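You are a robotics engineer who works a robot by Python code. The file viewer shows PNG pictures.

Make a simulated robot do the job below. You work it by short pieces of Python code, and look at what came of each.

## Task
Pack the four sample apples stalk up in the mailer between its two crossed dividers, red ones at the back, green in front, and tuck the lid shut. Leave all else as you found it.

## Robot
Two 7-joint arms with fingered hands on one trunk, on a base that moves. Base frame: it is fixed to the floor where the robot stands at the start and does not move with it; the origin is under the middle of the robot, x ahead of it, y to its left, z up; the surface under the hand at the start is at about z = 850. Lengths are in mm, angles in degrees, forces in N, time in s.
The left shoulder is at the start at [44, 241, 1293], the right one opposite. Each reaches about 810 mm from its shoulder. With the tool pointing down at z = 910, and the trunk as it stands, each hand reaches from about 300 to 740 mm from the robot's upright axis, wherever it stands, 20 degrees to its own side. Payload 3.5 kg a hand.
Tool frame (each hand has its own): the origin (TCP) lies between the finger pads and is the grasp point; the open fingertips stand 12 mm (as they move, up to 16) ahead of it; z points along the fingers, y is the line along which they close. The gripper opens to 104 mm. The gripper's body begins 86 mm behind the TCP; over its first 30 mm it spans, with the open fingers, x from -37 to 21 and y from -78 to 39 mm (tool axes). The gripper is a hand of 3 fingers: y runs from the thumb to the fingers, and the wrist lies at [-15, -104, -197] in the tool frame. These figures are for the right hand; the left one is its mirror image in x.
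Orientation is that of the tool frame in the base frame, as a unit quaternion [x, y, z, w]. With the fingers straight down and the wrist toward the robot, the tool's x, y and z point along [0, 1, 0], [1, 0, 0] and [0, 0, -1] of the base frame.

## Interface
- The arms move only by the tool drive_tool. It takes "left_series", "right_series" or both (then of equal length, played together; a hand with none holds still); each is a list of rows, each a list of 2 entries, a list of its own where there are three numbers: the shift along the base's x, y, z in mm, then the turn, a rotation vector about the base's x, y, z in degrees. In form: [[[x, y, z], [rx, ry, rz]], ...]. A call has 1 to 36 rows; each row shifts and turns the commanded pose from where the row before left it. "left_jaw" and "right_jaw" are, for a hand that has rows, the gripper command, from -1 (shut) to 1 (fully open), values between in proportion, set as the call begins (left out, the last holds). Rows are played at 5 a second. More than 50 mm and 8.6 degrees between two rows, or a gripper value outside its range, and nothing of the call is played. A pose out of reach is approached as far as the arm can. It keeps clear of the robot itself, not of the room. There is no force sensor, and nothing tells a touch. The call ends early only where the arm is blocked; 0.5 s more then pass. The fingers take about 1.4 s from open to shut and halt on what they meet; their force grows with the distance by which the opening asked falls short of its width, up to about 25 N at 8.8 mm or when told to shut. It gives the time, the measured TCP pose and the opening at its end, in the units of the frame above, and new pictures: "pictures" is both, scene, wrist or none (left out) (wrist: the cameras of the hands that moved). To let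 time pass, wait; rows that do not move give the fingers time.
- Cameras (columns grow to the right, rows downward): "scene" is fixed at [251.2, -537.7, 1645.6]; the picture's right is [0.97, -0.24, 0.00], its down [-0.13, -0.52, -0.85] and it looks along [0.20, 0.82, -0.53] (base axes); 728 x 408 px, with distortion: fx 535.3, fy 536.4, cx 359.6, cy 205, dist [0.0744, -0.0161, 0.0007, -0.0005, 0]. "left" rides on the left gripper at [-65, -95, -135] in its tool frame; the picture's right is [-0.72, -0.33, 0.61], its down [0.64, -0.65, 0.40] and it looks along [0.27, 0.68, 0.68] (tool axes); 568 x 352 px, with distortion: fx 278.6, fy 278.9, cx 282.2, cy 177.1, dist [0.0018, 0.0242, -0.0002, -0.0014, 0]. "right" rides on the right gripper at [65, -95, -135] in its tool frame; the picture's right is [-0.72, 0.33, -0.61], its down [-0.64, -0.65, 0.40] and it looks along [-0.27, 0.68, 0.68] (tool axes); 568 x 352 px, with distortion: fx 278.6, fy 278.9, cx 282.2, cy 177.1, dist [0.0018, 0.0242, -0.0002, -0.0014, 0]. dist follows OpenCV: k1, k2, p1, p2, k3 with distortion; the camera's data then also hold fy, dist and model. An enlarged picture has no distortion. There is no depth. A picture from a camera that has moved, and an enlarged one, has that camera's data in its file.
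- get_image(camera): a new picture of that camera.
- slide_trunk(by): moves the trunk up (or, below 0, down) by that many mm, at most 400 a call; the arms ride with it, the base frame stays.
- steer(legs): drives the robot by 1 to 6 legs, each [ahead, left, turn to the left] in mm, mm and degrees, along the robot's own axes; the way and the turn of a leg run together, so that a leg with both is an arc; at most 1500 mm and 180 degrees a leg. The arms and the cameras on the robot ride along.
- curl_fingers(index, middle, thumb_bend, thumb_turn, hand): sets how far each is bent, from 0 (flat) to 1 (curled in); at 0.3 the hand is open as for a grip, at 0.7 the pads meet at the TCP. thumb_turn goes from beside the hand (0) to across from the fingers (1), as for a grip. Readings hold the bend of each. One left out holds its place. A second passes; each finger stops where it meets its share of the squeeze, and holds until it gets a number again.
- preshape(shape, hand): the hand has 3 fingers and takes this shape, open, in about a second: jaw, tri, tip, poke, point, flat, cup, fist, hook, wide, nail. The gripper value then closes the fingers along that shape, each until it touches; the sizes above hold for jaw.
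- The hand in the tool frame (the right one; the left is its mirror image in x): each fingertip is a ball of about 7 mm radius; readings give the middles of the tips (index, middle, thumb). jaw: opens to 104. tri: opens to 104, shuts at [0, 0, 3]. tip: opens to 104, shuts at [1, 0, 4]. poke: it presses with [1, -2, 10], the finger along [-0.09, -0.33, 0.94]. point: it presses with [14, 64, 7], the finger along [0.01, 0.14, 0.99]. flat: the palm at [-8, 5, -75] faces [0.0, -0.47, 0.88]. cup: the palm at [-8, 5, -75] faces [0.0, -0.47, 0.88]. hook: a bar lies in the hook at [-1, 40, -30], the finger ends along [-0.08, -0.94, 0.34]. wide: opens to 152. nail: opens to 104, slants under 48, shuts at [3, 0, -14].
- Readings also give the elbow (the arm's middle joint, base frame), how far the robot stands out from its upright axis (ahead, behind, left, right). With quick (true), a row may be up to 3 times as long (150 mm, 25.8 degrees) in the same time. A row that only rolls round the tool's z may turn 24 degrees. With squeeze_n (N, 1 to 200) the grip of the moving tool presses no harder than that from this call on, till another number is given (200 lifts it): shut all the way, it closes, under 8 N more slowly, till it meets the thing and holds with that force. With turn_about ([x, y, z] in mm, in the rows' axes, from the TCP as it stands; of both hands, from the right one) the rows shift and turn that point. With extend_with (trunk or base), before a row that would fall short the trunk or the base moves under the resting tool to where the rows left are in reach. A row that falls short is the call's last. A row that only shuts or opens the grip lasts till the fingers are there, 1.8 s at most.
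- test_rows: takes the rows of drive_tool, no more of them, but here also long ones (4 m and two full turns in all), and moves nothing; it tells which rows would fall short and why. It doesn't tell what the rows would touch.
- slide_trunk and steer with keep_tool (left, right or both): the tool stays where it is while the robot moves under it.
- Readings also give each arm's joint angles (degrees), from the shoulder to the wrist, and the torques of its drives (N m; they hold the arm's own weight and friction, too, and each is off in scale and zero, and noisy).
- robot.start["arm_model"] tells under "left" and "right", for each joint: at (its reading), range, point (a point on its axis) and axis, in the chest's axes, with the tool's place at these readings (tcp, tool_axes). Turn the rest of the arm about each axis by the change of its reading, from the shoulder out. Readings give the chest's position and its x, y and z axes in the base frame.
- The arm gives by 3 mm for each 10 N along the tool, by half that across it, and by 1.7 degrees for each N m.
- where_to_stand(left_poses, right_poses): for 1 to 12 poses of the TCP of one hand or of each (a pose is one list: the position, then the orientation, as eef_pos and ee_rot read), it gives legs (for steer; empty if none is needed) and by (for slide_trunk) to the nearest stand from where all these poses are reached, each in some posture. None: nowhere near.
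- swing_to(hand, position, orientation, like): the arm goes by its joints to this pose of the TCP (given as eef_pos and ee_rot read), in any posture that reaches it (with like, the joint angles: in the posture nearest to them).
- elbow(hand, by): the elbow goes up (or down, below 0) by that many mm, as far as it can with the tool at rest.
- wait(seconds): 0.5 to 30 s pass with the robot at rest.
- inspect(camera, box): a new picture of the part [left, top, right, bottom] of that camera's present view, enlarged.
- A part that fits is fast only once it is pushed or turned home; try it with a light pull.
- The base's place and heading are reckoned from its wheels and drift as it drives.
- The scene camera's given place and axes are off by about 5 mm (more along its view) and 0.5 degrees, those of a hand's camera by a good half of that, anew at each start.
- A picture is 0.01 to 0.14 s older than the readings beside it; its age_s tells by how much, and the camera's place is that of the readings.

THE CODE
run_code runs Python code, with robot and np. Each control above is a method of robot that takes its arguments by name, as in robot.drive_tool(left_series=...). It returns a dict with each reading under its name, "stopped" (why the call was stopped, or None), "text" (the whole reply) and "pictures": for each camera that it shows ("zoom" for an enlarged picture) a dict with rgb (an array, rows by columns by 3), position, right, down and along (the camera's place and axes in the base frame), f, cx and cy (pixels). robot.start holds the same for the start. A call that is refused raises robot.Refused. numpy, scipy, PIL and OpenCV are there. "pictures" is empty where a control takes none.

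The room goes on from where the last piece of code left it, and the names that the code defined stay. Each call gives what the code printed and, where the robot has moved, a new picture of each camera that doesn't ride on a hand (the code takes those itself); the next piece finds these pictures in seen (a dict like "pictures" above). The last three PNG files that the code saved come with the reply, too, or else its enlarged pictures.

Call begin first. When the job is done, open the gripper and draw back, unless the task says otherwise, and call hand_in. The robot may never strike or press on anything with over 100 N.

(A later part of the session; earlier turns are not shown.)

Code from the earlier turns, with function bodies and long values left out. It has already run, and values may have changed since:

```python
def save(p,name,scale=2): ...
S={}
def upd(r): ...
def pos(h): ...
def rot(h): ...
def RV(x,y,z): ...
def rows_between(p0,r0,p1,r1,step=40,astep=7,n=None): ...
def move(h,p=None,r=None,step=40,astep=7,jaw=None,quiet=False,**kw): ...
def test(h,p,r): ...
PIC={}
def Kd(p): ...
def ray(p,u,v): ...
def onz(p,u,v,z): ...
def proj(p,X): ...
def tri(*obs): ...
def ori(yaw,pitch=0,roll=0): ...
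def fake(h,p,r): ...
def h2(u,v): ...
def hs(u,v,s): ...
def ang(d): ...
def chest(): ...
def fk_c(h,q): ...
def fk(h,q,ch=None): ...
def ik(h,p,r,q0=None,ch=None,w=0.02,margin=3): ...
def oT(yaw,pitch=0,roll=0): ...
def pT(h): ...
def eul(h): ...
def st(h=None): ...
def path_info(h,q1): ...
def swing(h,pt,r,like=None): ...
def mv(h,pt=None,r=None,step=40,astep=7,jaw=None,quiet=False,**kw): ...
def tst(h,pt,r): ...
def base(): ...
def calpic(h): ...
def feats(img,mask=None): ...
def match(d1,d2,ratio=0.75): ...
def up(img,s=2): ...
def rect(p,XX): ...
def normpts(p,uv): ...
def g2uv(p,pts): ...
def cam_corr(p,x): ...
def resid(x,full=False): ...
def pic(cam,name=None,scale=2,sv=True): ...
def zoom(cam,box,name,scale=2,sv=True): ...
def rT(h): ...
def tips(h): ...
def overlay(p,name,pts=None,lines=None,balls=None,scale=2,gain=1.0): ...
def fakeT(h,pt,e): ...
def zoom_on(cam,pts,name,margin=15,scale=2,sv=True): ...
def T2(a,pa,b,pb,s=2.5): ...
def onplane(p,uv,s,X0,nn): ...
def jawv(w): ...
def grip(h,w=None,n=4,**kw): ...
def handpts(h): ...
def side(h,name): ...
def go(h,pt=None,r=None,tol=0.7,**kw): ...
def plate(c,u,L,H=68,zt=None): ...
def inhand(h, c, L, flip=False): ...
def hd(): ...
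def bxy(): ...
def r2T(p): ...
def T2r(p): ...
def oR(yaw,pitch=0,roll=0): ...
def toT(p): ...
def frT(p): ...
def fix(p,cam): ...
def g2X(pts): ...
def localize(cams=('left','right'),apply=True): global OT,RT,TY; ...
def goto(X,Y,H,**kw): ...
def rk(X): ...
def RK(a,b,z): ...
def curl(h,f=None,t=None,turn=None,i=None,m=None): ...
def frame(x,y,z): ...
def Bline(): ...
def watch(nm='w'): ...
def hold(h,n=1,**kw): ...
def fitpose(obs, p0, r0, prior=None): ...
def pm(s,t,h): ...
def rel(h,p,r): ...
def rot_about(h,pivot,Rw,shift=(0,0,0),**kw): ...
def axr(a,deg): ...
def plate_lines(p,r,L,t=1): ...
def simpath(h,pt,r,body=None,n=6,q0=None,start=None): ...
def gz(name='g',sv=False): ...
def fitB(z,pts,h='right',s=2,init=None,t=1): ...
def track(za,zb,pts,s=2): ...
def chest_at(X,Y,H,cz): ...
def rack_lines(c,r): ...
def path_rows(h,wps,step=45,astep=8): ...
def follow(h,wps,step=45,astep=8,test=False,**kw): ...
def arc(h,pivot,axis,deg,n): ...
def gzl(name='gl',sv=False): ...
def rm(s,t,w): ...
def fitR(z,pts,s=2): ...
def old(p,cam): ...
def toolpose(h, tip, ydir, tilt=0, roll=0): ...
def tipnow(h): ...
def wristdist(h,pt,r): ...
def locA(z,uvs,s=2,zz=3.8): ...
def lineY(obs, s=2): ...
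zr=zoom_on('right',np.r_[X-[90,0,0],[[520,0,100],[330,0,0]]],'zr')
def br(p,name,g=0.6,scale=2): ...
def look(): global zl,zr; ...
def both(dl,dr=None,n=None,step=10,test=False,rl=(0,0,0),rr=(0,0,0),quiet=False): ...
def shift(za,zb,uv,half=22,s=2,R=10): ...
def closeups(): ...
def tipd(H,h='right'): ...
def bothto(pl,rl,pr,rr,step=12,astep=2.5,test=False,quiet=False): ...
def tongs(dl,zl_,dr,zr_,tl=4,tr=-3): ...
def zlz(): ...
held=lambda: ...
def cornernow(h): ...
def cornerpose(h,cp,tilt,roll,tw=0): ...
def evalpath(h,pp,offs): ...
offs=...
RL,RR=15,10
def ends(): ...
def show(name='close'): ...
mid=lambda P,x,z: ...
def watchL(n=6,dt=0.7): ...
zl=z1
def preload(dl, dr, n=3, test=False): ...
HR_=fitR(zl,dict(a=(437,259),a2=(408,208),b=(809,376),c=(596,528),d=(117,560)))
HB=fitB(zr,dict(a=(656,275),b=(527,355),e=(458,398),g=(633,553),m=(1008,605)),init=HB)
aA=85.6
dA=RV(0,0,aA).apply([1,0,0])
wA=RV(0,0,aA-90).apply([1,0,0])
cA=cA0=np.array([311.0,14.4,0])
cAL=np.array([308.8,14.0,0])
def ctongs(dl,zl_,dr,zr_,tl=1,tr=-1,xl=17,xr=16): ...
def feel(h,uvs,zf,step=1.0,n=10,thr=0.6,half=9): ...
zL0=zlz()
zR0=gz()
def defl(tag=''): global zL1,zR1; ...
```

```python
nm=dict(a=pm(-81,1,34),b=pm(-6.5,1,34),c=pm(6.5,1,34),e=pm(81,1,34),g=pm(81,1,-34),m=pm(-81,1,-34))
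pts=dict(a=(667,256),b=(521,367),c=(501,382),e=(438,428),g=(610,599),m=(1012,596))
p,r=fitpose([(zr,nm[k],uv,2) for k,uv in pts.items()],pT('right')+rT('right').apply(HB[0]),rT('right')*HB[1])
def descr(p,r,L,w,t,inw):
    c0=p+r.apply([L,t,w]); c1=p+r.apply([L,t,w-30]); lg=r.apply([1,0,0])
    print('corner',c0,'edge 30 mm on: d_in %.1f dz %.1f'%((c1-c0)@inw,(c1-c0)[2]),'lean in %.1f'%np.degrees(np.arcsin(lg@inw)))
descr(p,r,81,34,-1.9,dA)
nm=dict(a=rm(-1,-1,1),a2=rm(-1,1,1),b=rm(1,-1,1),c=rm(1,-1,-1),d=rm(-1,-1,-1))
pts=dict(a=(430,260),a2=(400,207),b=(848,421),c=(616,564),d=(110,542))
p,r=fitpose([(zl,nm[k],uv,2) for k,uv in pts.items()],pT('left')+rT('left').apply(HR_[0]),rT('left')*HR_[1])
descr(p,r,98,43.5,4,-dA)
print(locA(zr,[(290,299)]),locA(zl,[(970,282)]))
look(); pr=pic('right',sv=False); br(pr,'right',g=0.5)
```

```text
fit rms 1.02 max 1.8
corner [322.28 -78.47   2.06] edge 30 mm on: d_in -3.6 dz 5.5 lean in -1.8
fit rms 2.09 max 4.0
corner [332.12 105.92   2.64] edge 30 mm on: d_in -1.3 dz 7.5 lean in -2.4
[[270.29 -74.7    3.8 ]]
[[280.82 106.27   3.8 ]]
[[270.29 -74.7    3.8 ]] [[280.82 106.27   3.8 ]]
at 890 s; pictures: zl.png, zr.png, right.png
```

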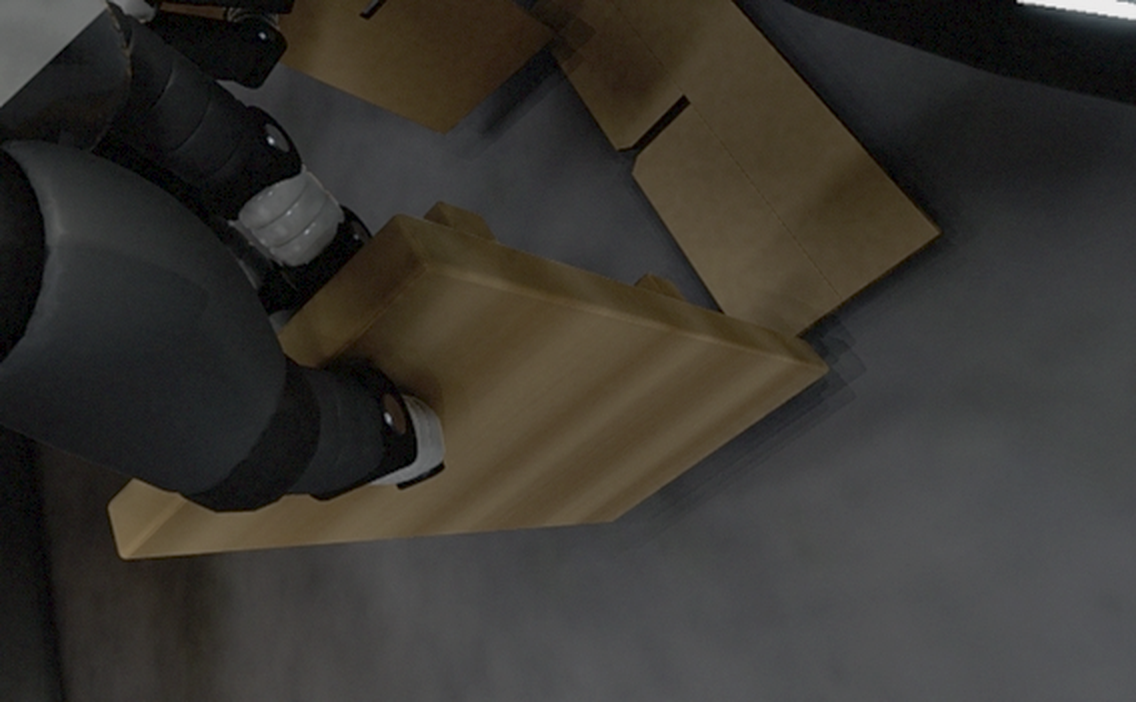

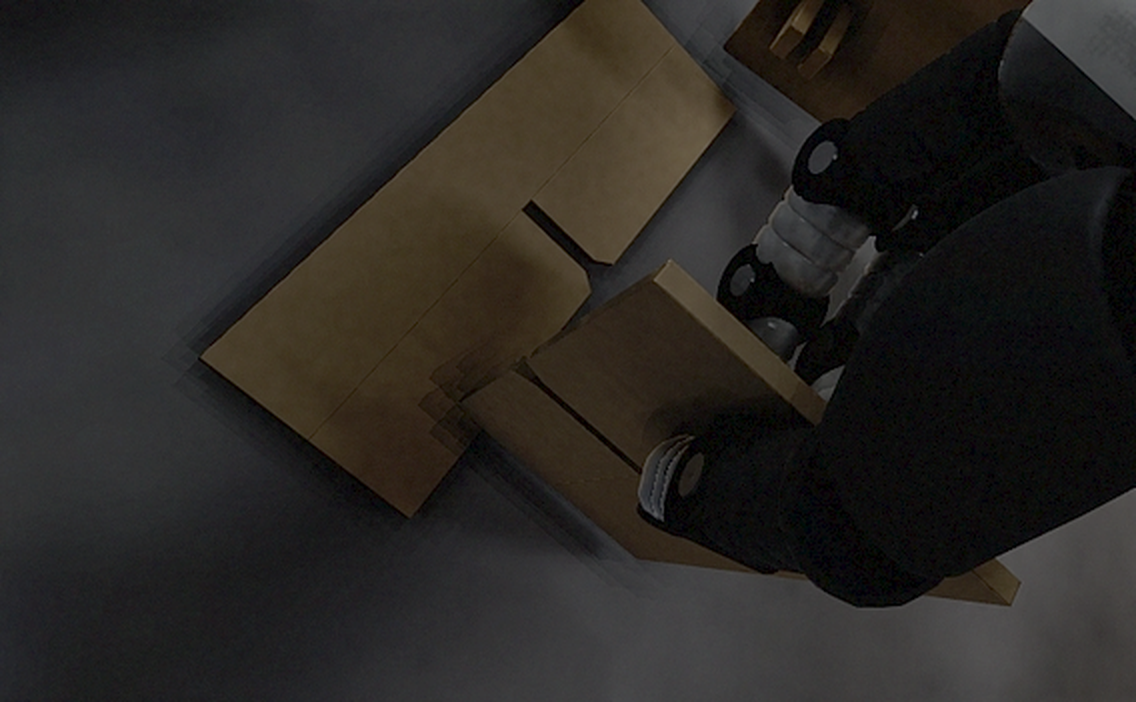

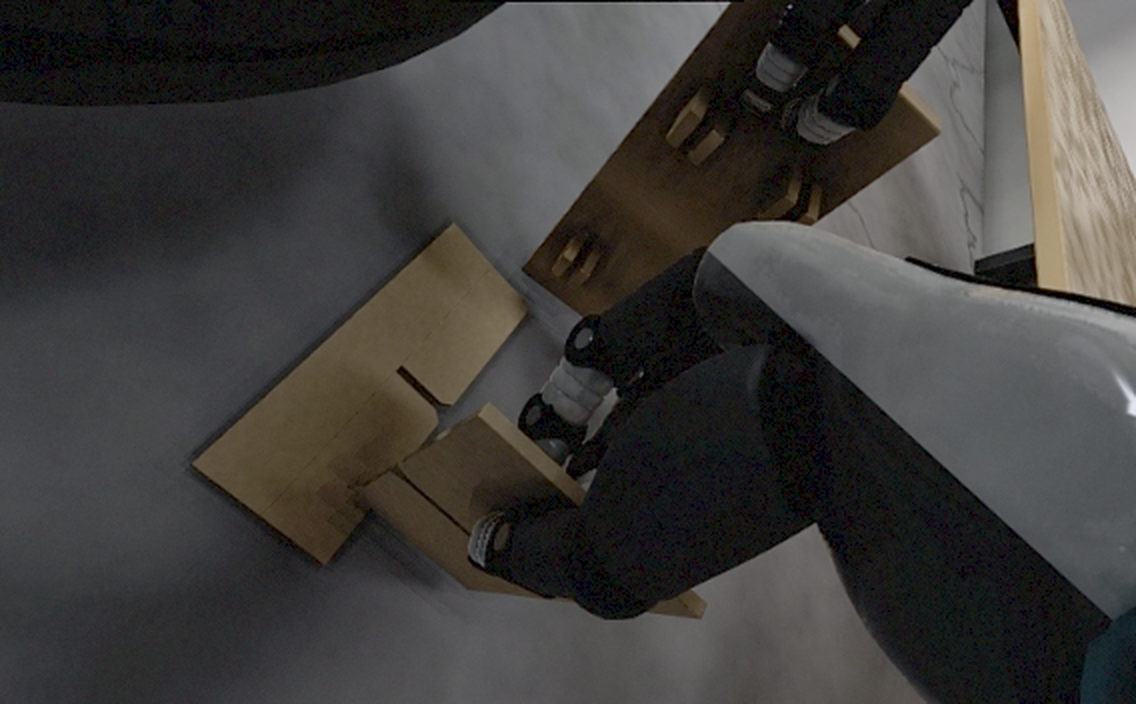

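```python
HR_=fitR(zl,dict(a=(430,266),a2=(399,215),b=(830,369),c=(614,521),d=(122,559)))
HB=fitB(zr,dict(a=(652,278),b=(526,359),e=(462,401),g=(637,559),m=(1011,606)),init=HB); tipd(HB)
XR=locA(zr,[(200,357),(408,517),(736,112)]); XL=locA(zl,[(941,234)]); X2=locA(pr,[(192,464),(454,223),(528,311),(323,564)])
def setA(X):  # corners: right-near, left-near, left-far, right-far
    global cA,cA0,aA,dA,wA
    d=(X[1]-X[0]+X[2]-X[3]); aA=float(np.degrees(np.arctan2(d[1],d[0]))); dA=RV(0,0,aA).apply([1,0,0]); wA=RV(0,0,aA-90).apply([1,0,0]); cA=cA0=X.mean(0)*[1,1,0]; print('A',cA,aA)
setA(X2)
for dy in (0,20,40):
    a=toolpose('left',cA+dA*(dy+80)+[0,0,3],aA+180,8,0); b=toolpose('right',cA+dA*(dy-80)+[0,0,1],aA+180,-9,0)
    print(dy,'L',evalpath('left',a,offs),'| R',evalpath('right',b,offs))
```

```text
fit rms 1.63 max 3.2
rack in hand: centre [-6.54  0.57 72.11] long [-0.17  0.09  0.98] width [-0.99 -0.02 -0.17] tip [-22.87   9.66 168.32]
fit rms 0.73 max 1.1
in hand: centre [-5.29 -9.18 38.75] long [-0.09  0.21  0.97] width [0.99 0.12 0.07] tip [-12.73   8.22 117.5 ]
tips (s along, n, w) [[-46.4, -9.8, 6.9], [-60.1, -8.9, -9.9], [-36.7, 6.0, 3.2]]
[[ 263.33  -94.66    3.8 ]
 [ 331.47 -102.      3.8 ]
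 [ 351.37   77.1     3.8 ]]
[[279.93  87.7    3.8 ]]
[[ 263.33  -94.6     3.8 ]
 [ 282.46   85.9     3.8 ]
 [ 350.69   75.81    3.8 ]
 [ 331.16 -102.13    3.8 ]]
A [306.91  -8.76   0.  ] 83.84469288974272
0 L wd 577 q5 45..99 q6 -63..-20 q7max 129 q4max 103 step 25 err 0.0 | R wd 584 q5 -114..-53 q6 8..54 q7max 136 q4max 116 step 28 err 1.6
20 L wd 573 q5 48..98 q6 -64..-21 q7max 127 q4max 104 step 21 err 0.0 | R wd 583 q5 -119..-54 q6 4..54 q7max 140 q4max 116 step 28 err 0.7
40 L wd 570 q5 51..98 q6 -63..-22 q7max 127 q4max 105 step 19 err 0.0 | R wd 583 q5 -67..111 q6 -29..32 q7max 85 q4max 116 step 28 err 0.6
at 890 s; pictures: none, as the robot has not moved
```

```python
both([0,15,25],[0,-35,25],quiet=True)
b0=bxy(); goto(b0[0]+18,b0[1]-22,hd())
cAL=cA+[-2,0,0]
def ftongs(dl,zl_,dr,zr_,tl=3,tr=-3,twl=0,twr=0):
    return (*toolpose('left',cAL+dA*(dl+4)+[0,0,zl_],aA+180+twl,tl,0),*toolpose('right',cA-dA*(dr+1.9)+[0,0,zr_],aA+180+twr,tr,0))
bothto(*ftongs(112,30,112,30),quiet=True); st()
look(); pr=pic('right',sv=False); br(pr,'right',g=0.5)
```

```text
base T [15.5  35.05] 13.536513655314986 out [355.0, 240.0, 349.0, 457.0] chest z 906.3
left T [312.  109.5 201.6] ypr [-95.1  -2.3   9.7] w 7.9 q [58, 10, -120, 61, 21, -6, -5] elb [269. 373. 628.] stop None
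right T [ 293.5 -110.9  147.2] ypr [90.9 -9.6  5.3] w 4.0 q [48, 26, -122, 53, -105, -11, 147] elb [ 363. -247.  628.] stop None
at 894 s; pictures: scene, zl.png, zr.png, right.png
```

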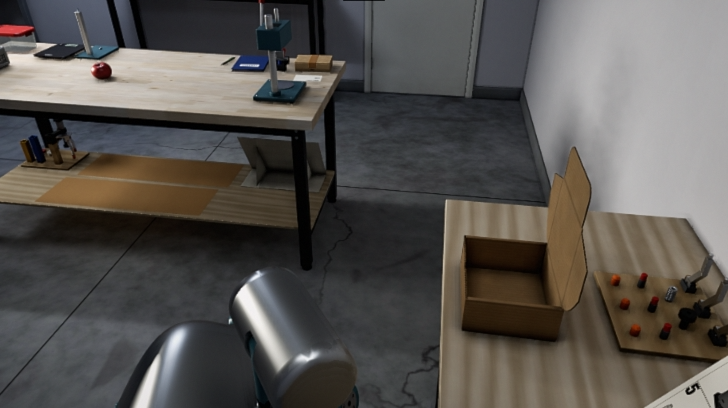

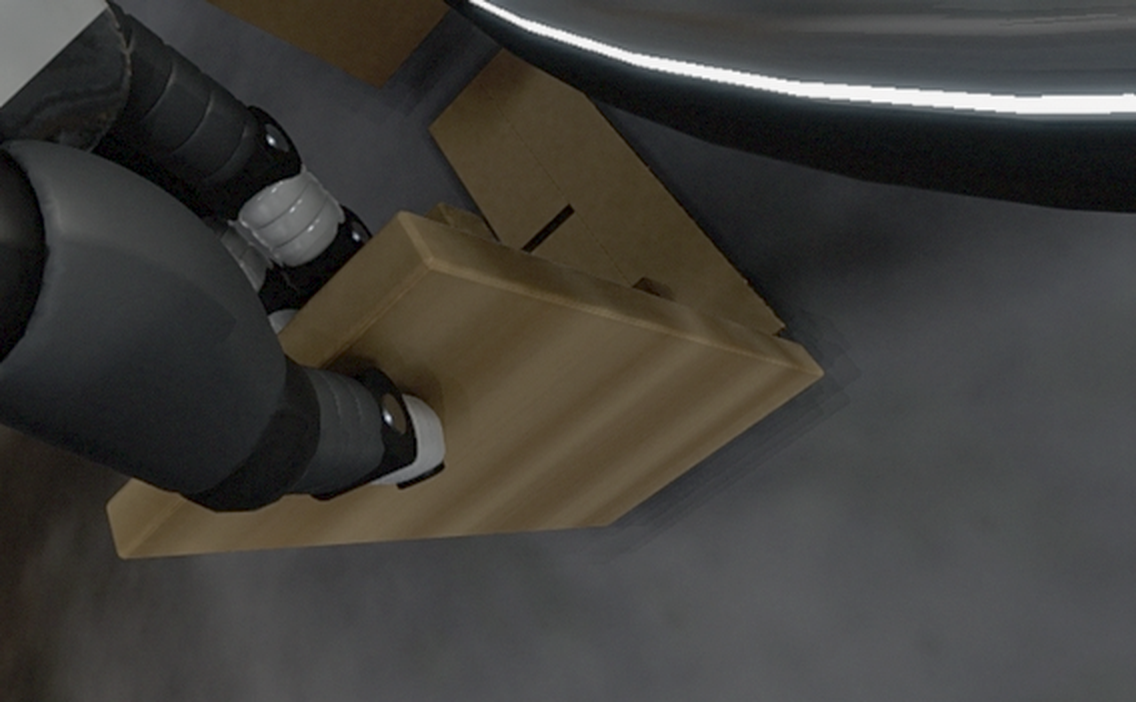

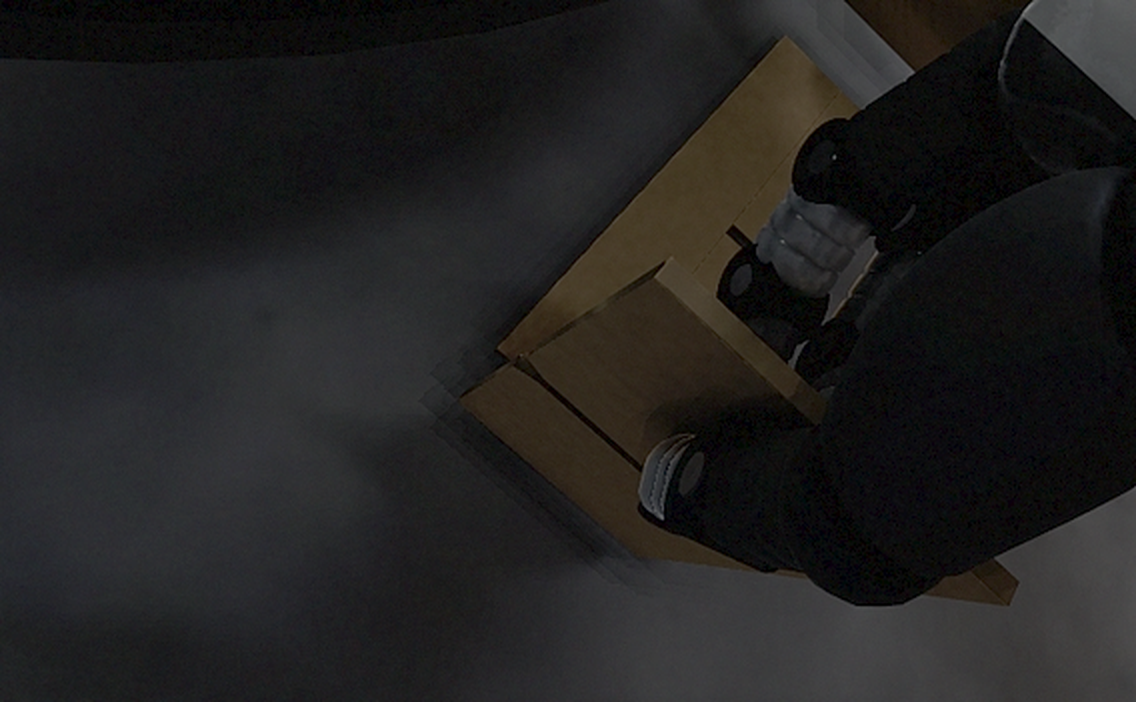

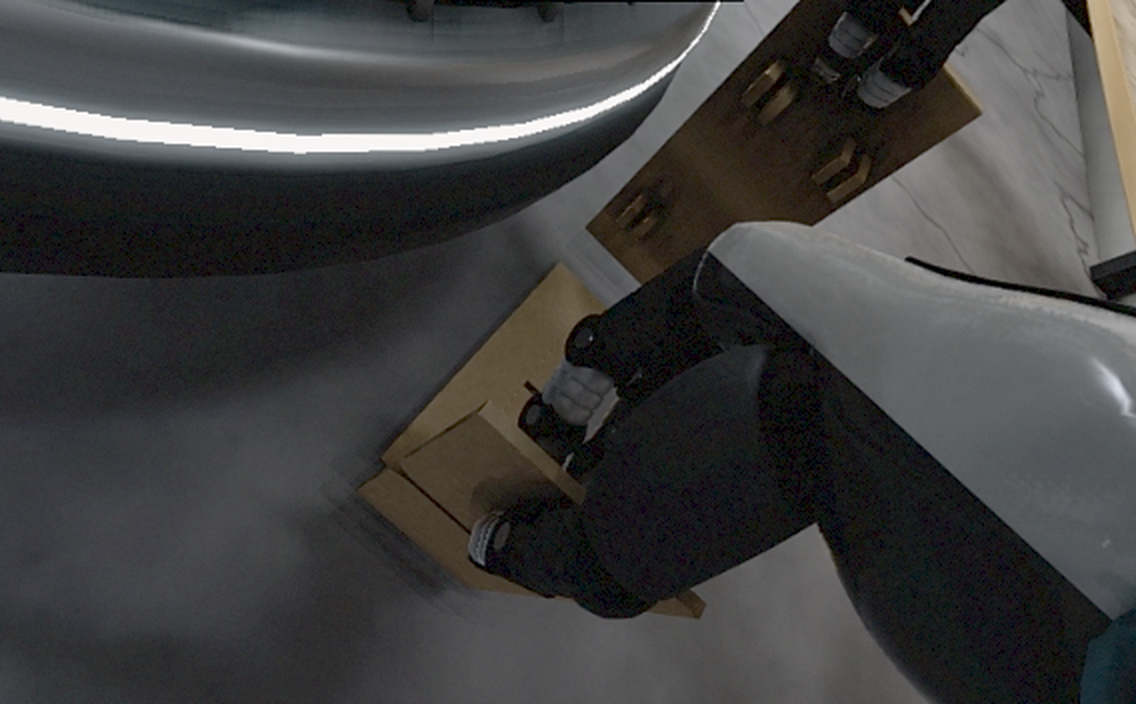

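```python
HR_=fitR(zl,dict(a=(431,263),a2=(401,211),b=(824,373),c=(608,525),d=(121,559)))
XR=locA(zr,[(497,348),(784,37)]); XL=locA(zl,[(785,324),(429,129)])
d=XR[1]-XR[0]; aA=float(np.degrees(np.arctan2(d[1],d[0]))); dA=RV(0,0,aA).apply([1,0,0]); wA=RV(0,0,aA-90).apply([1,0,0])
cA=cA0=(XR[0]+dA*91+wA*34)*[1,1,0]; cAL=(XL[0]-dA*91+wA*34)*[1,1,0]; print(aA,np.linalg.norm(d),cA,cAL)
bothto(*ftongs(95,9,95,6.5),step=8,quiet=True); bothto(*ftongs(95,9,95,6.5),quiet=True); st()
print(tipnow('left')[0],tipnow('right')[0])
def feel(h,uvs,zf,step=1.0,n=10,thr=0.6,half=9):
    z0=zf()
    for k in range(n):
        both([0,0,-step if h=='left' else 0],[0,0,-step if h=='right' else 0],quiet=True)
        z1=zf(); ss=[shift(z0,z1,uv,half=half) for uv in uvs]
        print(h,np.round(tipnow(h)[0][:,2],1),*ss,S[h+'_joint torques'][:4])
        if max(np.hypot(*s[:2]) for s in ss)>thr: return True
    return False
feel('right',[(548,250),(895,555)],gz,n=9,thr=1.0)
feel('left',[(432,258),(122,545)],zlz,n=9,thr=1.0)
look()
```

```text
fit rms 1.75 max 3.7
rack in hand: centre [-5.32  1.08 72.45] long [-0.16  0.09  0.98] width [-0.99 -0.01 -0.15] tip [-20.52  10.28 168.82]
[[262.07 -93.19   3.8 ]
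 [280.69  86.15   3.8 ]]
[[ 278.59   86.46    3.8 ]
 [ 329.62 -100.97    3.8 ]]
84.0728933809609 180.31064388493655 [305.29  -6.19   0.  ] [303.01  -7.57   0.  ]
left T [308.3  95.5 180.1] ypr [-95.2  -2.4   9. ] w 7.9 q [56, 3, -125, 49, 24, 0, -3] elb [271. 335. 619.] stop None
right T [291.9 -91.  123.5] ypr [91.3 -9.1  4.8] w 3.9 q [47, 15, -135, 37, -110, -18, 166] elb [ 346. -197.  612.] stop None
[[314.08  91.74   9.86]
 [270.81  96.23   9.82]
 [357.35  87.25   9.9 ]] [[ 295.04 -101.49    5.53]
 [ 261.21  -98.08    5.43]
 [ 328.86 -104.91    5.64]]
right [3.5 3.3 3.6] [0.02 0.03 0.99] [0.04 0.02 0.98] [3.48, 2.63, 0.37, 0.6]
right [4.2 4.  4.3] [-0.    0.02  0.99] [0.04 0.02 0.98] [2.56, 1.81, 0.05, 0.09]
right [2.4 2.2 2.5] [-0.7  -0.02  0.95] [ 0.69 -0.08  0.94] [3.44, 1.98, 0.28, 0.07]
right [1.9 1.7 2. ] [-0.14 -0.3   0.96] [1.79 0.15 0.95] [3.61, 1.35, 0.04, -0.29]
left [9.6 9.6 9.5] [ 0.05 -0.04  0.98] [-0.04  0.04  0.99] [5.7, -3.03, 0.6, 2.37]
left [8.4 8.4 8.3] [0.01 0.02 0.98] [-0.01 -0.01  0.99] [5.84, -2.89, 0.77, 2.17]
left [7.1 7.1 7. ] [ 0.07 -0.13  0.97] [-0.34  0.1   0.98] [5.91, -1.91, 0.89, 2.28]
left [6.8 6.8 6.7] [-0.63 -0.28  0.96] [-0.76  0.08  0.98] [5.49, -1.59, 0.67, 2.05]
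left [6.1 6.  6.1] [-0.74  0.05  0.96] [-1.    0.77  0.99] [4.95, -1.78, 0.5, 1.42]
at 900 s; pictures: scene, zl.png, zr.png
```

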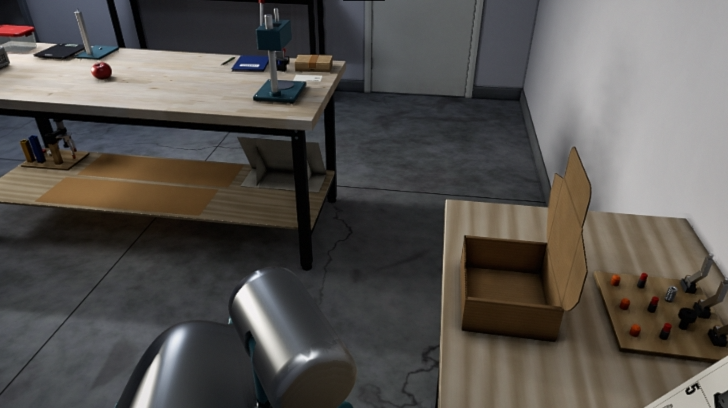

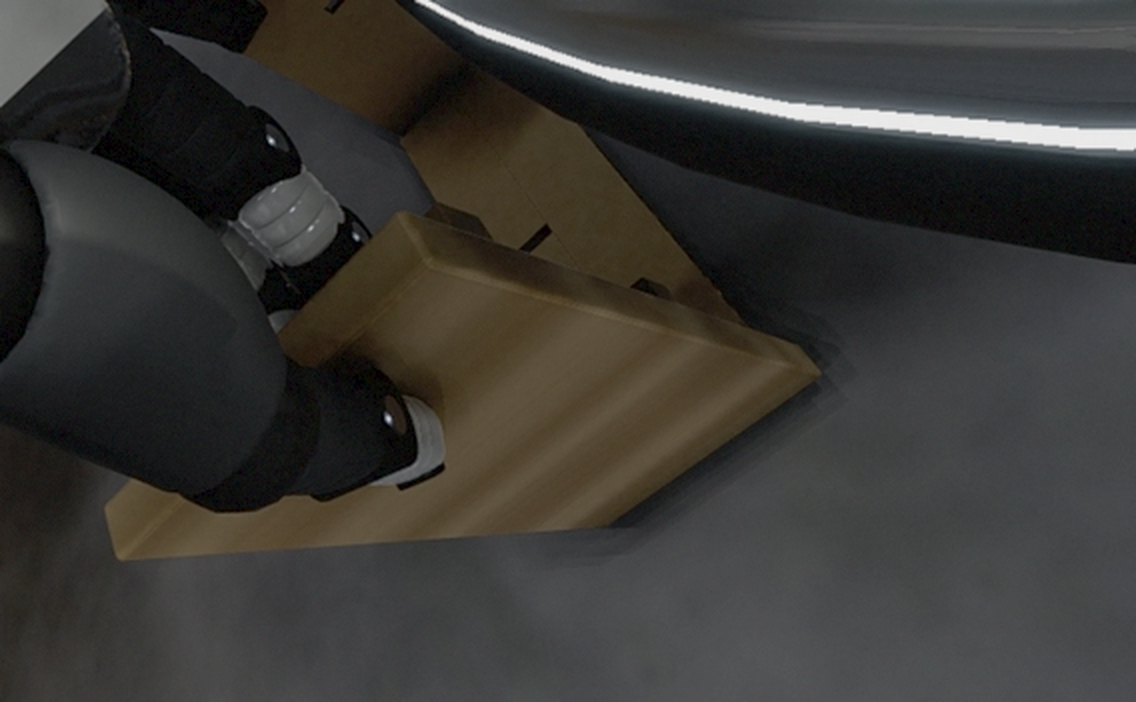

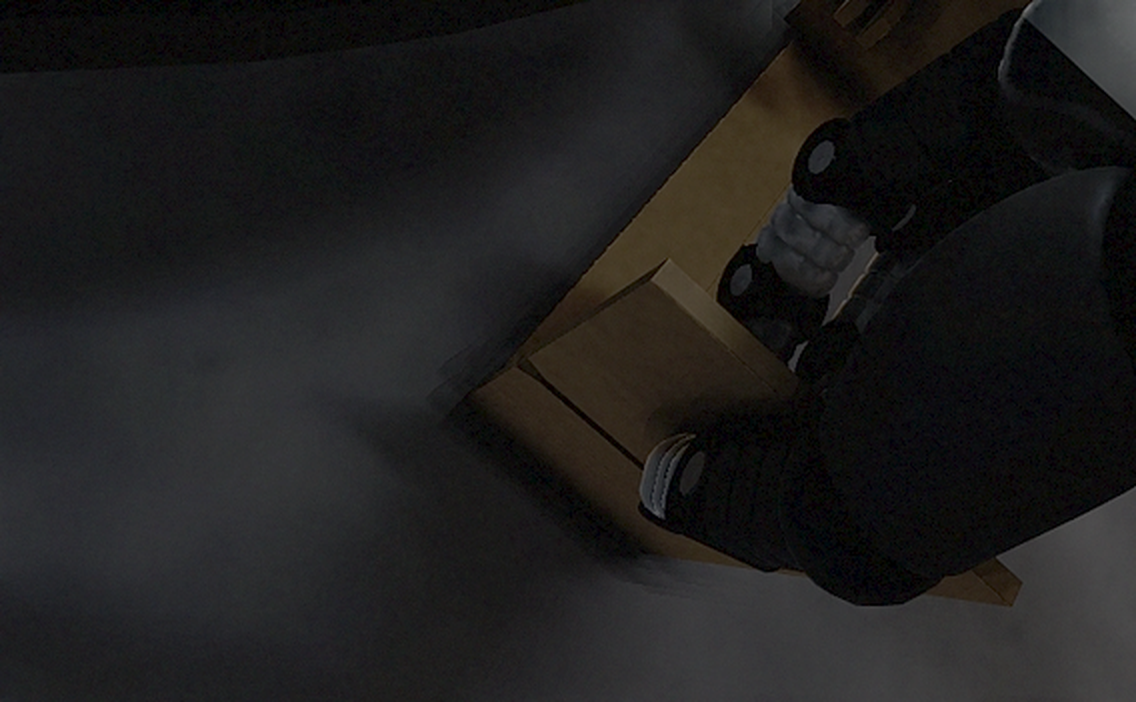

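```python
both([0,0,20],quiet=True)
bothto(*ftongs(105,170,105,170),quiet=True); st()
for h in ('left','right'):
    upd(robot.elbow(hand=h,by=-25)); st(h)
bothto(*ftongs(101,14,97,11),quiet=True); st()
```

```text
left T [309.1 104.  340.4] ypr [-95.2  -2.4   9. ] w 7.9 q [68, 24, -115, 104, 21, -33, -2] elb [292. 450. 671.] stop None
right T [ 291.6 -102.6  289.7] ypr [91.1 -9.2  5.2] w 4.2 q [11, 48, -54, 104, -143, 31, 145] elb [ 260. -372.  684.] stop None
left T [309.  103.9 340.1] ypr [-95.2  -2.5   8.8] w 7.9 q [58, 27, -102, 104, 28, -37, -20] elb [248. 456. 649.] stop None
right T [ 291.3 -102.7  289.7] ypr [91.1 -9.5  5.2] w 4.1 q [-9, 27, -18, 104, -138, 50, 112] elb [ 148. -313.  660.] stop None
left T [309.  100.1 183.4] ypr [-95.3  -2.3   8.9] w 7.8 q [56, 5, -122, 52, 46, -2, -27] elb [267. 345. 617.] stop None
right T [291.2 -90.5 128.8] ypr [91.1 -9.5  5.2] w 4.1 q [17, 11, -24, 42, -110, 31, 68] elb [ 237. -206.  603.] stop None
at 910 s; pictures: scene
```

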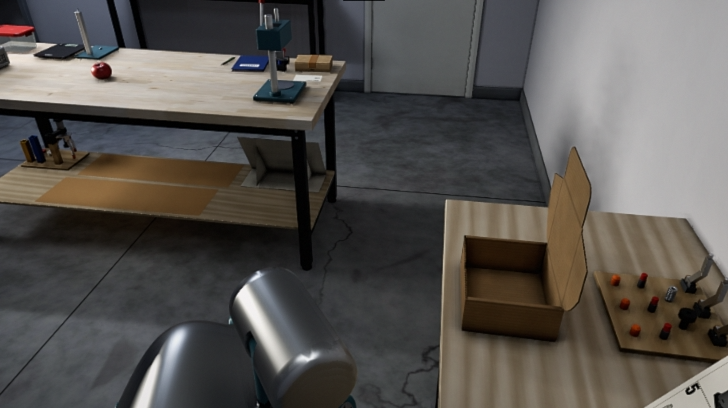

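```python
both([0,0,150],[0,0,0],quiet=True); upd(robot.elbow(hand='left',by=-45)); st('left')
bothto(*ftongs(101,12,96,7),quiet=True); bothto(*ftongs(101,12,96,7),quiet=True); st()
feel('right',[(548,250),(895,555)],gz,n=9,thr=1.0)
feel('left',[(432,258),(122,545)],zlz,n=12,thr=1.0)
def ends():
    a=zoom_on('right',[cA+dA*91+wA*-45,cA+dA*91+wA*0,cA+dA*110+wA*-30+[0,0,20],cA+dA*75+wA*-30],'ca',margin=5,sv=False)
    b=zoom_on('left',[cAL-dA*91+wA*-36,cAL-dA*91+wA*40,cAL-dA*105+wA*20+[0,0,20],cAL-dA*80+wA*20],'cb',margin=5,sv=False)
    return a,b
show('c0')
```

```text
left T [308.2 101.2 333.5] ypr [-95.5  -2.4   9.1] w 7.7 q [18, 18, -52, 102, 30, -57, -69] elb [ 91. 375. 606.] stop None
left T [308.1  99.7 181.9] ypr [-95.2  -2.3   8.7] w 7.6 q [29, 5, -57, 50, 57, -30, -100] elb [161. 314. 596.] stop None
right T [292.8 -93.  125.8] ypr [91.1 -9.4  4.6] w 4.1 q [18, 10, -23, 38, -107, 30, 64] elb [ 238. -203.  597.] stop None
right [5.6 5.4 5.8] [ 0.04 -0.    0.98] [ 0.01 -0.05  0.99] [0.63, 0.89, -0.3, 0.87]
right [5.4 5.2 5.6] [0.05 0.02 0.99] [ 0.04 -0.04  0.98] [0.89, 0.8, 0.08, 1.07]
right [4.7 4.5 4.9] [0.08 0.03 0.99] [ 0.03 -0.03  0.98] [1.23, 0.89, 0.0, 0.65]
right [3.5 3.4 3.6] [-0.05  0.01  0.98] [ 0.54 -0.15  0.94] [0.38, 1.82, -0.23, 0.83]
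right [2.4 2.3 2.5] [-0.33  0.21  0.94] [ 2.   -0.71  0.96] [1.42, 1.85, 0.04, 0.97]
left [ 9.8 10.1  9.6] [ 0.07 -0.02  0.98] [-0.06 -0.12  0.99] [4.06, -3.11, -0.6, 3.37]
left [9.4 9.7 9.2] [-0.04  0.02  0.98] [ 0.02 -0.14  1.  ] [4.13, -3.08, -0.27, 3.49]
left [7.6 7.8 7.4] [-0.18  0.1   0.98] [ 0.06 -0.25  0.99] [4.29, -3.16, -0.53, 3.38]
left [6.2 6.5 6. ] [-0.   -0.01  0.98] [ 0.02 -0.19  0.99] [4.17, -3.16, -0.5, 3.34]
left [6.4 6.7 6.2] [ 0.01 -0.05  0.98] [ 0.02 -0.15  1.  ] [3.61, -2.96, -0.59, 3.69]
left [6.2 6.4 6.1] [ 0.06 -0.    0.98] [-0.03 -0.04  0.99] [4.1, -3.04, -0.68, 3.58]
left [4.7 4.9 4.6] [-0.05  0.08  0.98] [ 0.02 -0.06  0.99] [4.12, -3.28, -0.43, 3.25]
left [3.8 4.  3.7] [-0.21 -0.85  0.94] [-0.21  0.78  0.99] [4.28, -2.31, -0.33, 3.03]
left [3.6 3.8 3.4] [ 0.02 -1.17  0.94] [-0.73 -0.1   0.98] [3.98, -2.03, -0.47, 2.93]
at 925 s; pictures: scene, c0.png
```

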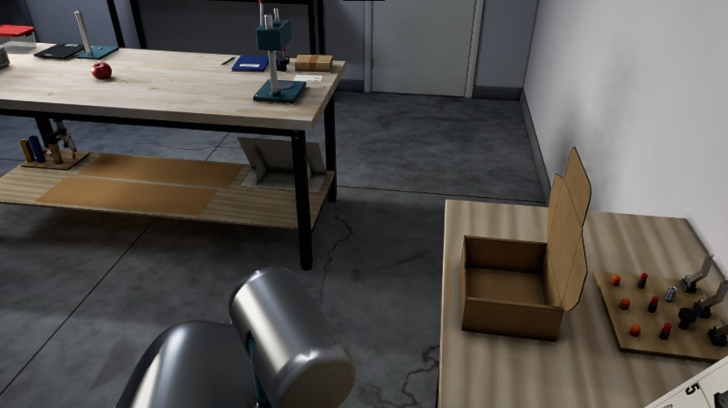

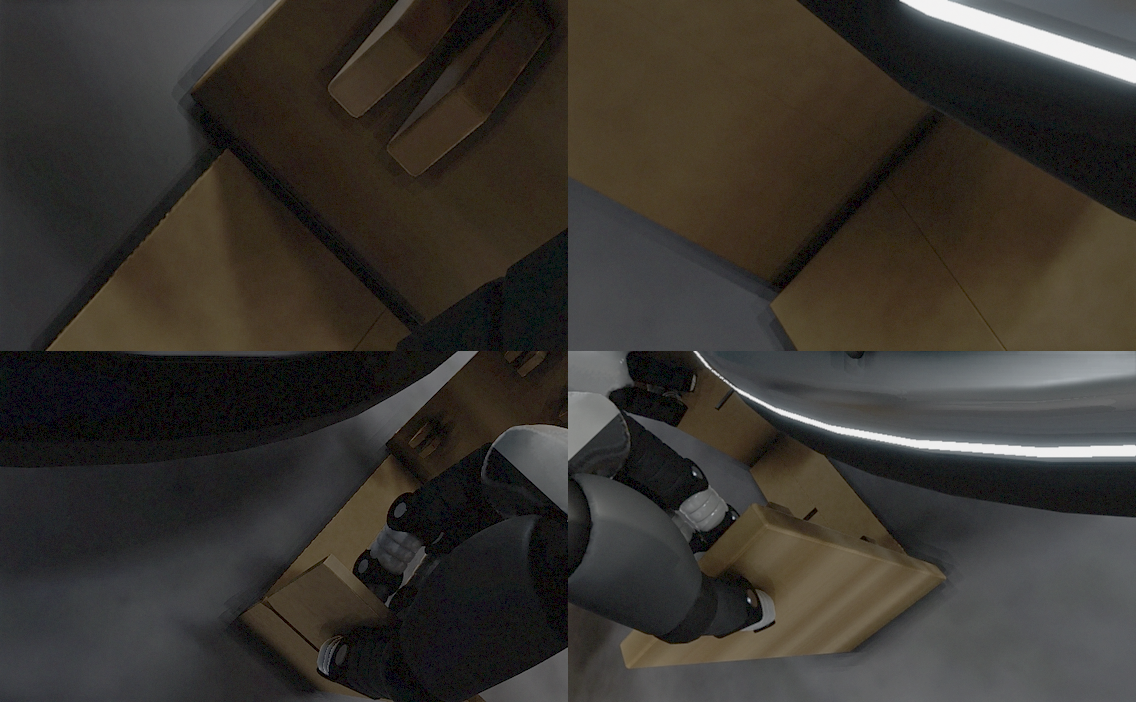

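```python
both([0,0,0.8],[0,0,4],quiet=True); both([0,0,0],-dA*7,quiet=True); print(tipnow('right')[0])
feel('right',[(548,250),(895,555)],gz,n=9,thr=1.5,step=0.9)
show('c0')
```

```text
[[ 295.77 -110.85    6.38]
 [ 261.96 -107.25    6.22]
 [ 329.58 -114.46    6.54]]
right [5.7 5.5 5.8] [ 0.   -0.03  0.98] [-0.01 -0.06  0.98] [0.92, 1.38, 0.23, 0.86]
right [4.1 3.9 4.2] [ 0.   -0.04  0.98] [ 0.02 -0.05  0.98] [0.91, 0.97, 0.22, 0.69]
right [4.  3.8 4.1] [ 0.   -0.04  0.98] [ 0.02 -0.04  0.98] [0.91, 1.09, 0.03, 0.27]
right [3.4 3.3 3.5] [ 0.19 -0.23  0.95] [ 0.45 -0.22  0.94] [0.65, 1.93, -0.56, 1.39]
right [2.6 2.5 2.7] [-0.34 -0.02  0.94] [ 2.02 -0.2   0.96] [1.45, 2.09, -0.11, 1.0]
at 930 s; pictures: scene, c0.png
```

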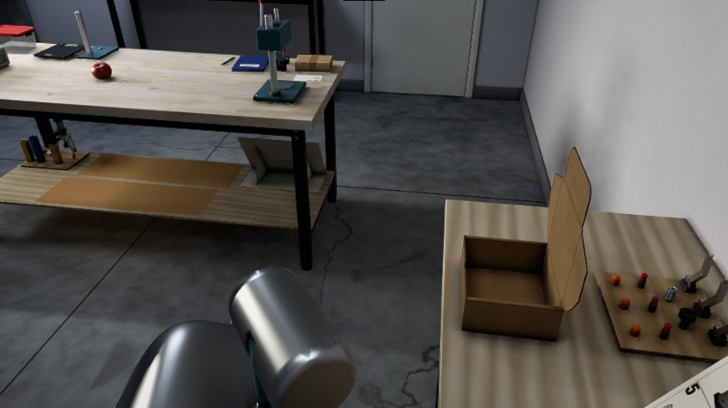

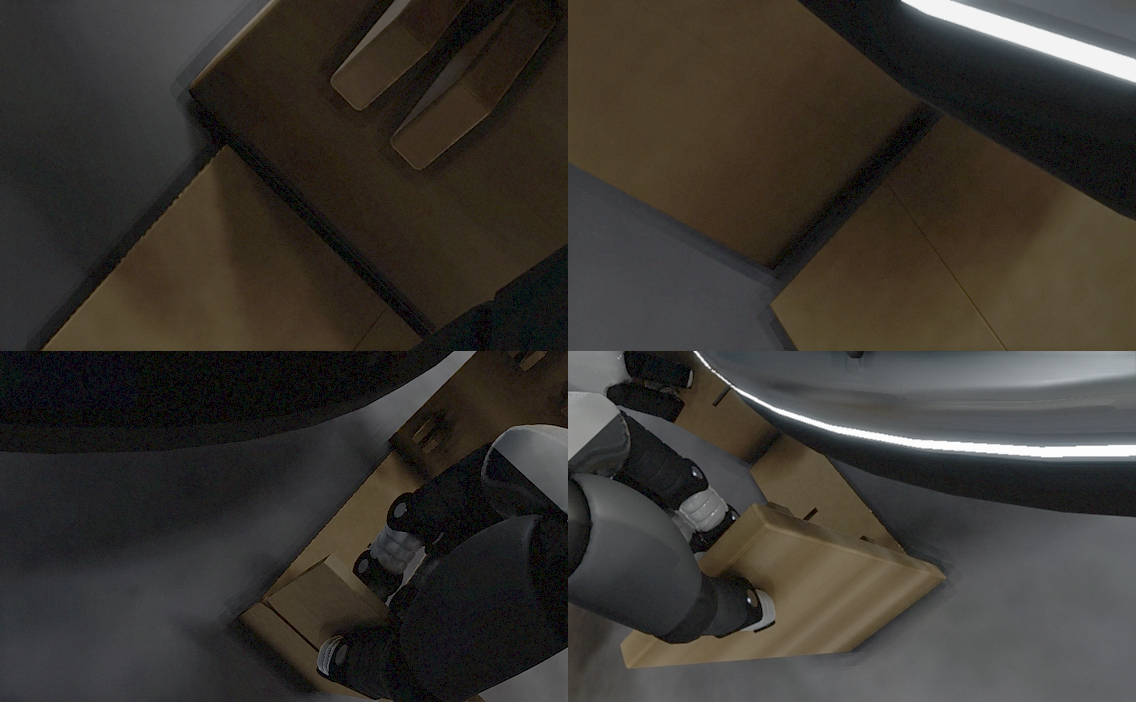

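```python
both([0,0,0.7],[0,0,2.0],quiet=True)
zL0=zlz(); zR0=gz()
def defl(tag=''):
    global zL1,zR1
    zL1=zlz(); zR1=gz()
    g=(tipnow('left')[0][0]-tipnow('right')[0][0])@dA-5.9-182
    print(tag,'t %.1f gap %.1f'%(S['time'],g),'z',np.round([tipnow('left')[0][0][2],tipnow('right')[0][0][2]],1),'L',shift(zL0,zL1,(432,258),half=10,R=18),shift(zL0,zL1,(122,545),half=8,R=18),'R',shift(zR0,zR1,(425,330),half=9,R=18),shift(zR0,zR1,(895,555),half=9,R=18),S['right_bend'][2])
defl('0')
both(-dA*5,dA*11,step=3,quiet=True); defl('in')
both(-dA*2,dA*2,step=3,quiet=True); defl('in')
both([0,0,-0.7],[0,0,-1.0],quiet=True); defl('down')
preload(3.5,4,n=5); defl('turn')
both(-dA*3,dA*3,step=2.5,quiet=True); defl('load'); st()
show('c0'); look()
```

```text
0 t 930.3 gap 21.1 z [5. 3.] L [0.01 0.   0.99] [-0.07 -0.04  0.99] R [ 0.   -0.01  0.98] [ 0.03 -0.03  0.99] 0.59
in t 931.6 gap 5.2 z [5.3 3.5] L [-1.57 -2.02  0.95] [-1.04 -2.5   0.99] R [0.84 1.21 0.87] [-0.86  0.98  0.96] 0.59
in t 932.2 gap 2.9 z [3.7 3.6] L [-1.7  -2.11  0.95] [-1.07 -2.69  0.99] R [1.23 1.72 0.88] [-0.93  1.22  0.95] 0.59
down t 933.2 gap 1.4 z [4.5 3.5] L [-2.51 -3.21  0.95] [-1.23 -2.59  0.98] R [0.03 0.92 0.91] [0.1  1.28 0.94] 0.59
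turn t 934.7 gap -16.5 z [4.4 3.1] L [-3.98 -4.87  0.94] [ -3.73 -11.19   0.94] R [-0.93  9.9   0.85] [ 1.   -0.39  0.92] 0.68
load t 935.5 gap -23.3 z [4.5 3.4] L [-5.08 -5.75  0.95] [ -3.99 -12.59   0.93] R [-2.92 10.89  0.86] [ 1.   -4.09  0.94] 0.69
left T [308.2  90.6 174.4] ypr [-95.4   0.6   8.5] w 7.7 q [30, 2, -56, 42, 69, -29, -114] elb [174. 304. 595.] stop None
right T [293.5 -82.1 121.8] ypr [90.9 -5.8  4.4] w 5.2 q [21, 8, -19, 30, -98, 33, 49] elb [ 250. -187.  596.] stop None
at 936 s; pictures: scene, c0.png, zl.png, zr.png
```

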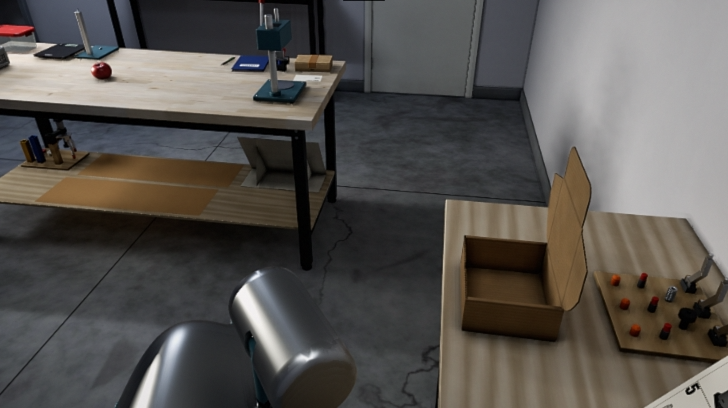

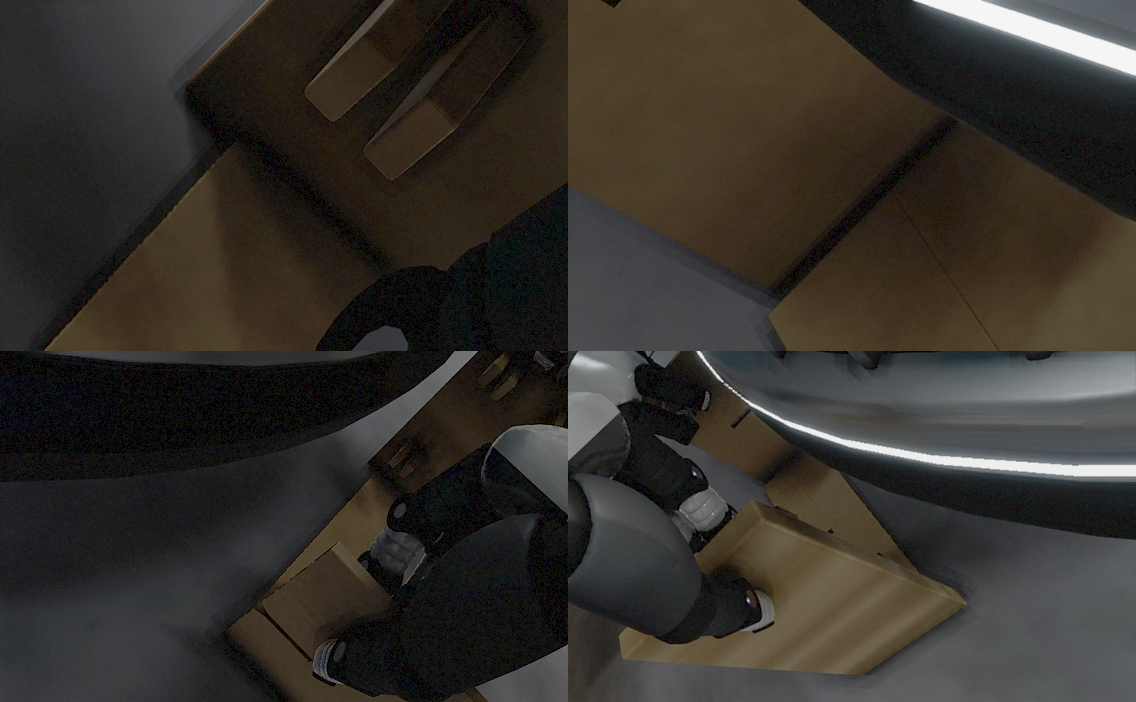

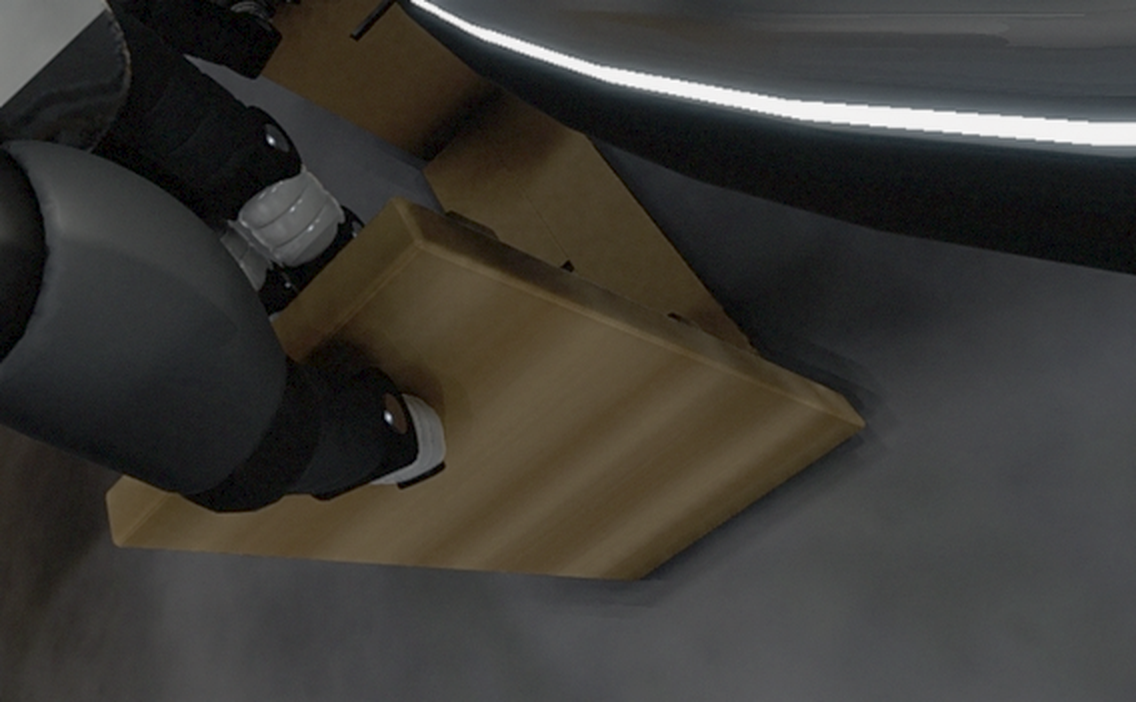

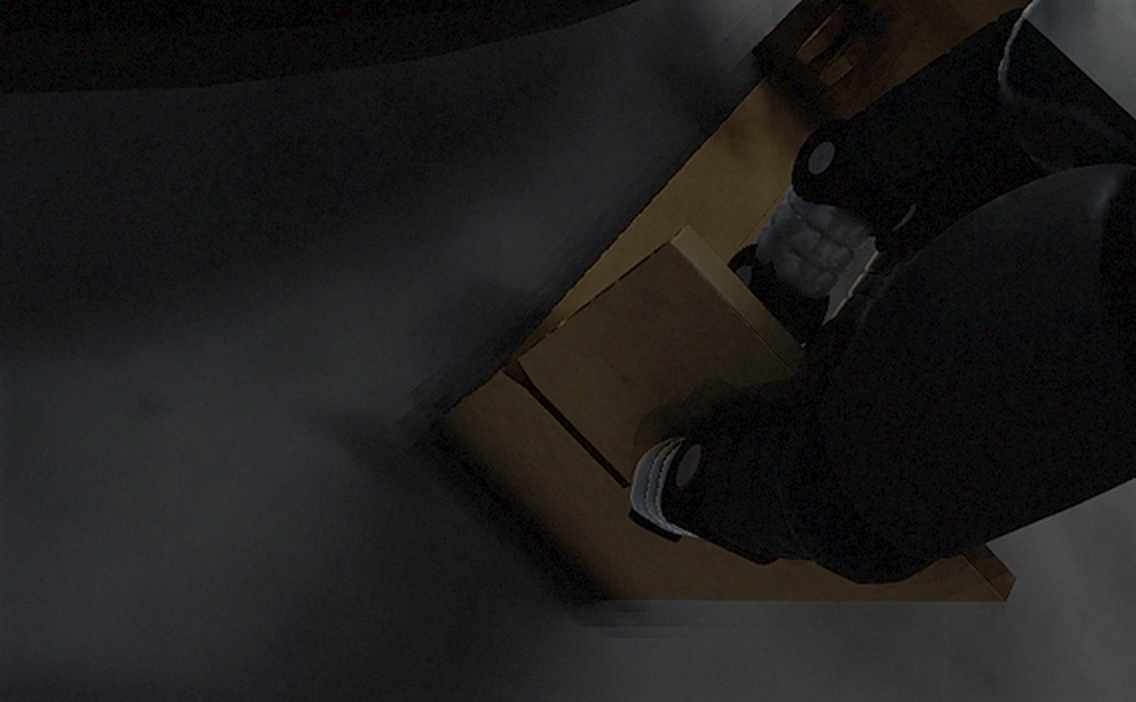

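```python
cb=PIC['cb']; ca=PIC['ca']
Bc=onz(cb,773-568,290,0); Ac=onz(cb,768-568,315,3.8); print(Bc,Ac,'gap B',(Ac-Bc)@dA)
Rc=onz(ca,187,87,0.5); Al=onz(ca,235,142,3.8); print(Rc,Al,'gap rack',(Rc-Al)@dA)
z=zoom_on('left',[Ac+[0,0,0],Ac-wA*25,Ac-dA*15+[0,0,8],Ac+wA*8],'g0',margin=2,sv=False); br(z,'g0',g=0.4)
z=zoom_on('right',[Al,Al+wA*15,Al+dA*12+[0,0,8],Al-wA*14],'g1',margin=2,sv=False); br(z,'g1',g=0.4)
```

```text
[ 327.65 -100.97    0.  ] [330.38 -93.86   3.8 ] gap B 7.34750668972462
[274.31  95.42   0.5 ] [284.56  90.03   3.8 ] gap rack 4.295926560970128
at 936 s; pictures: g0.png, g1.png
```

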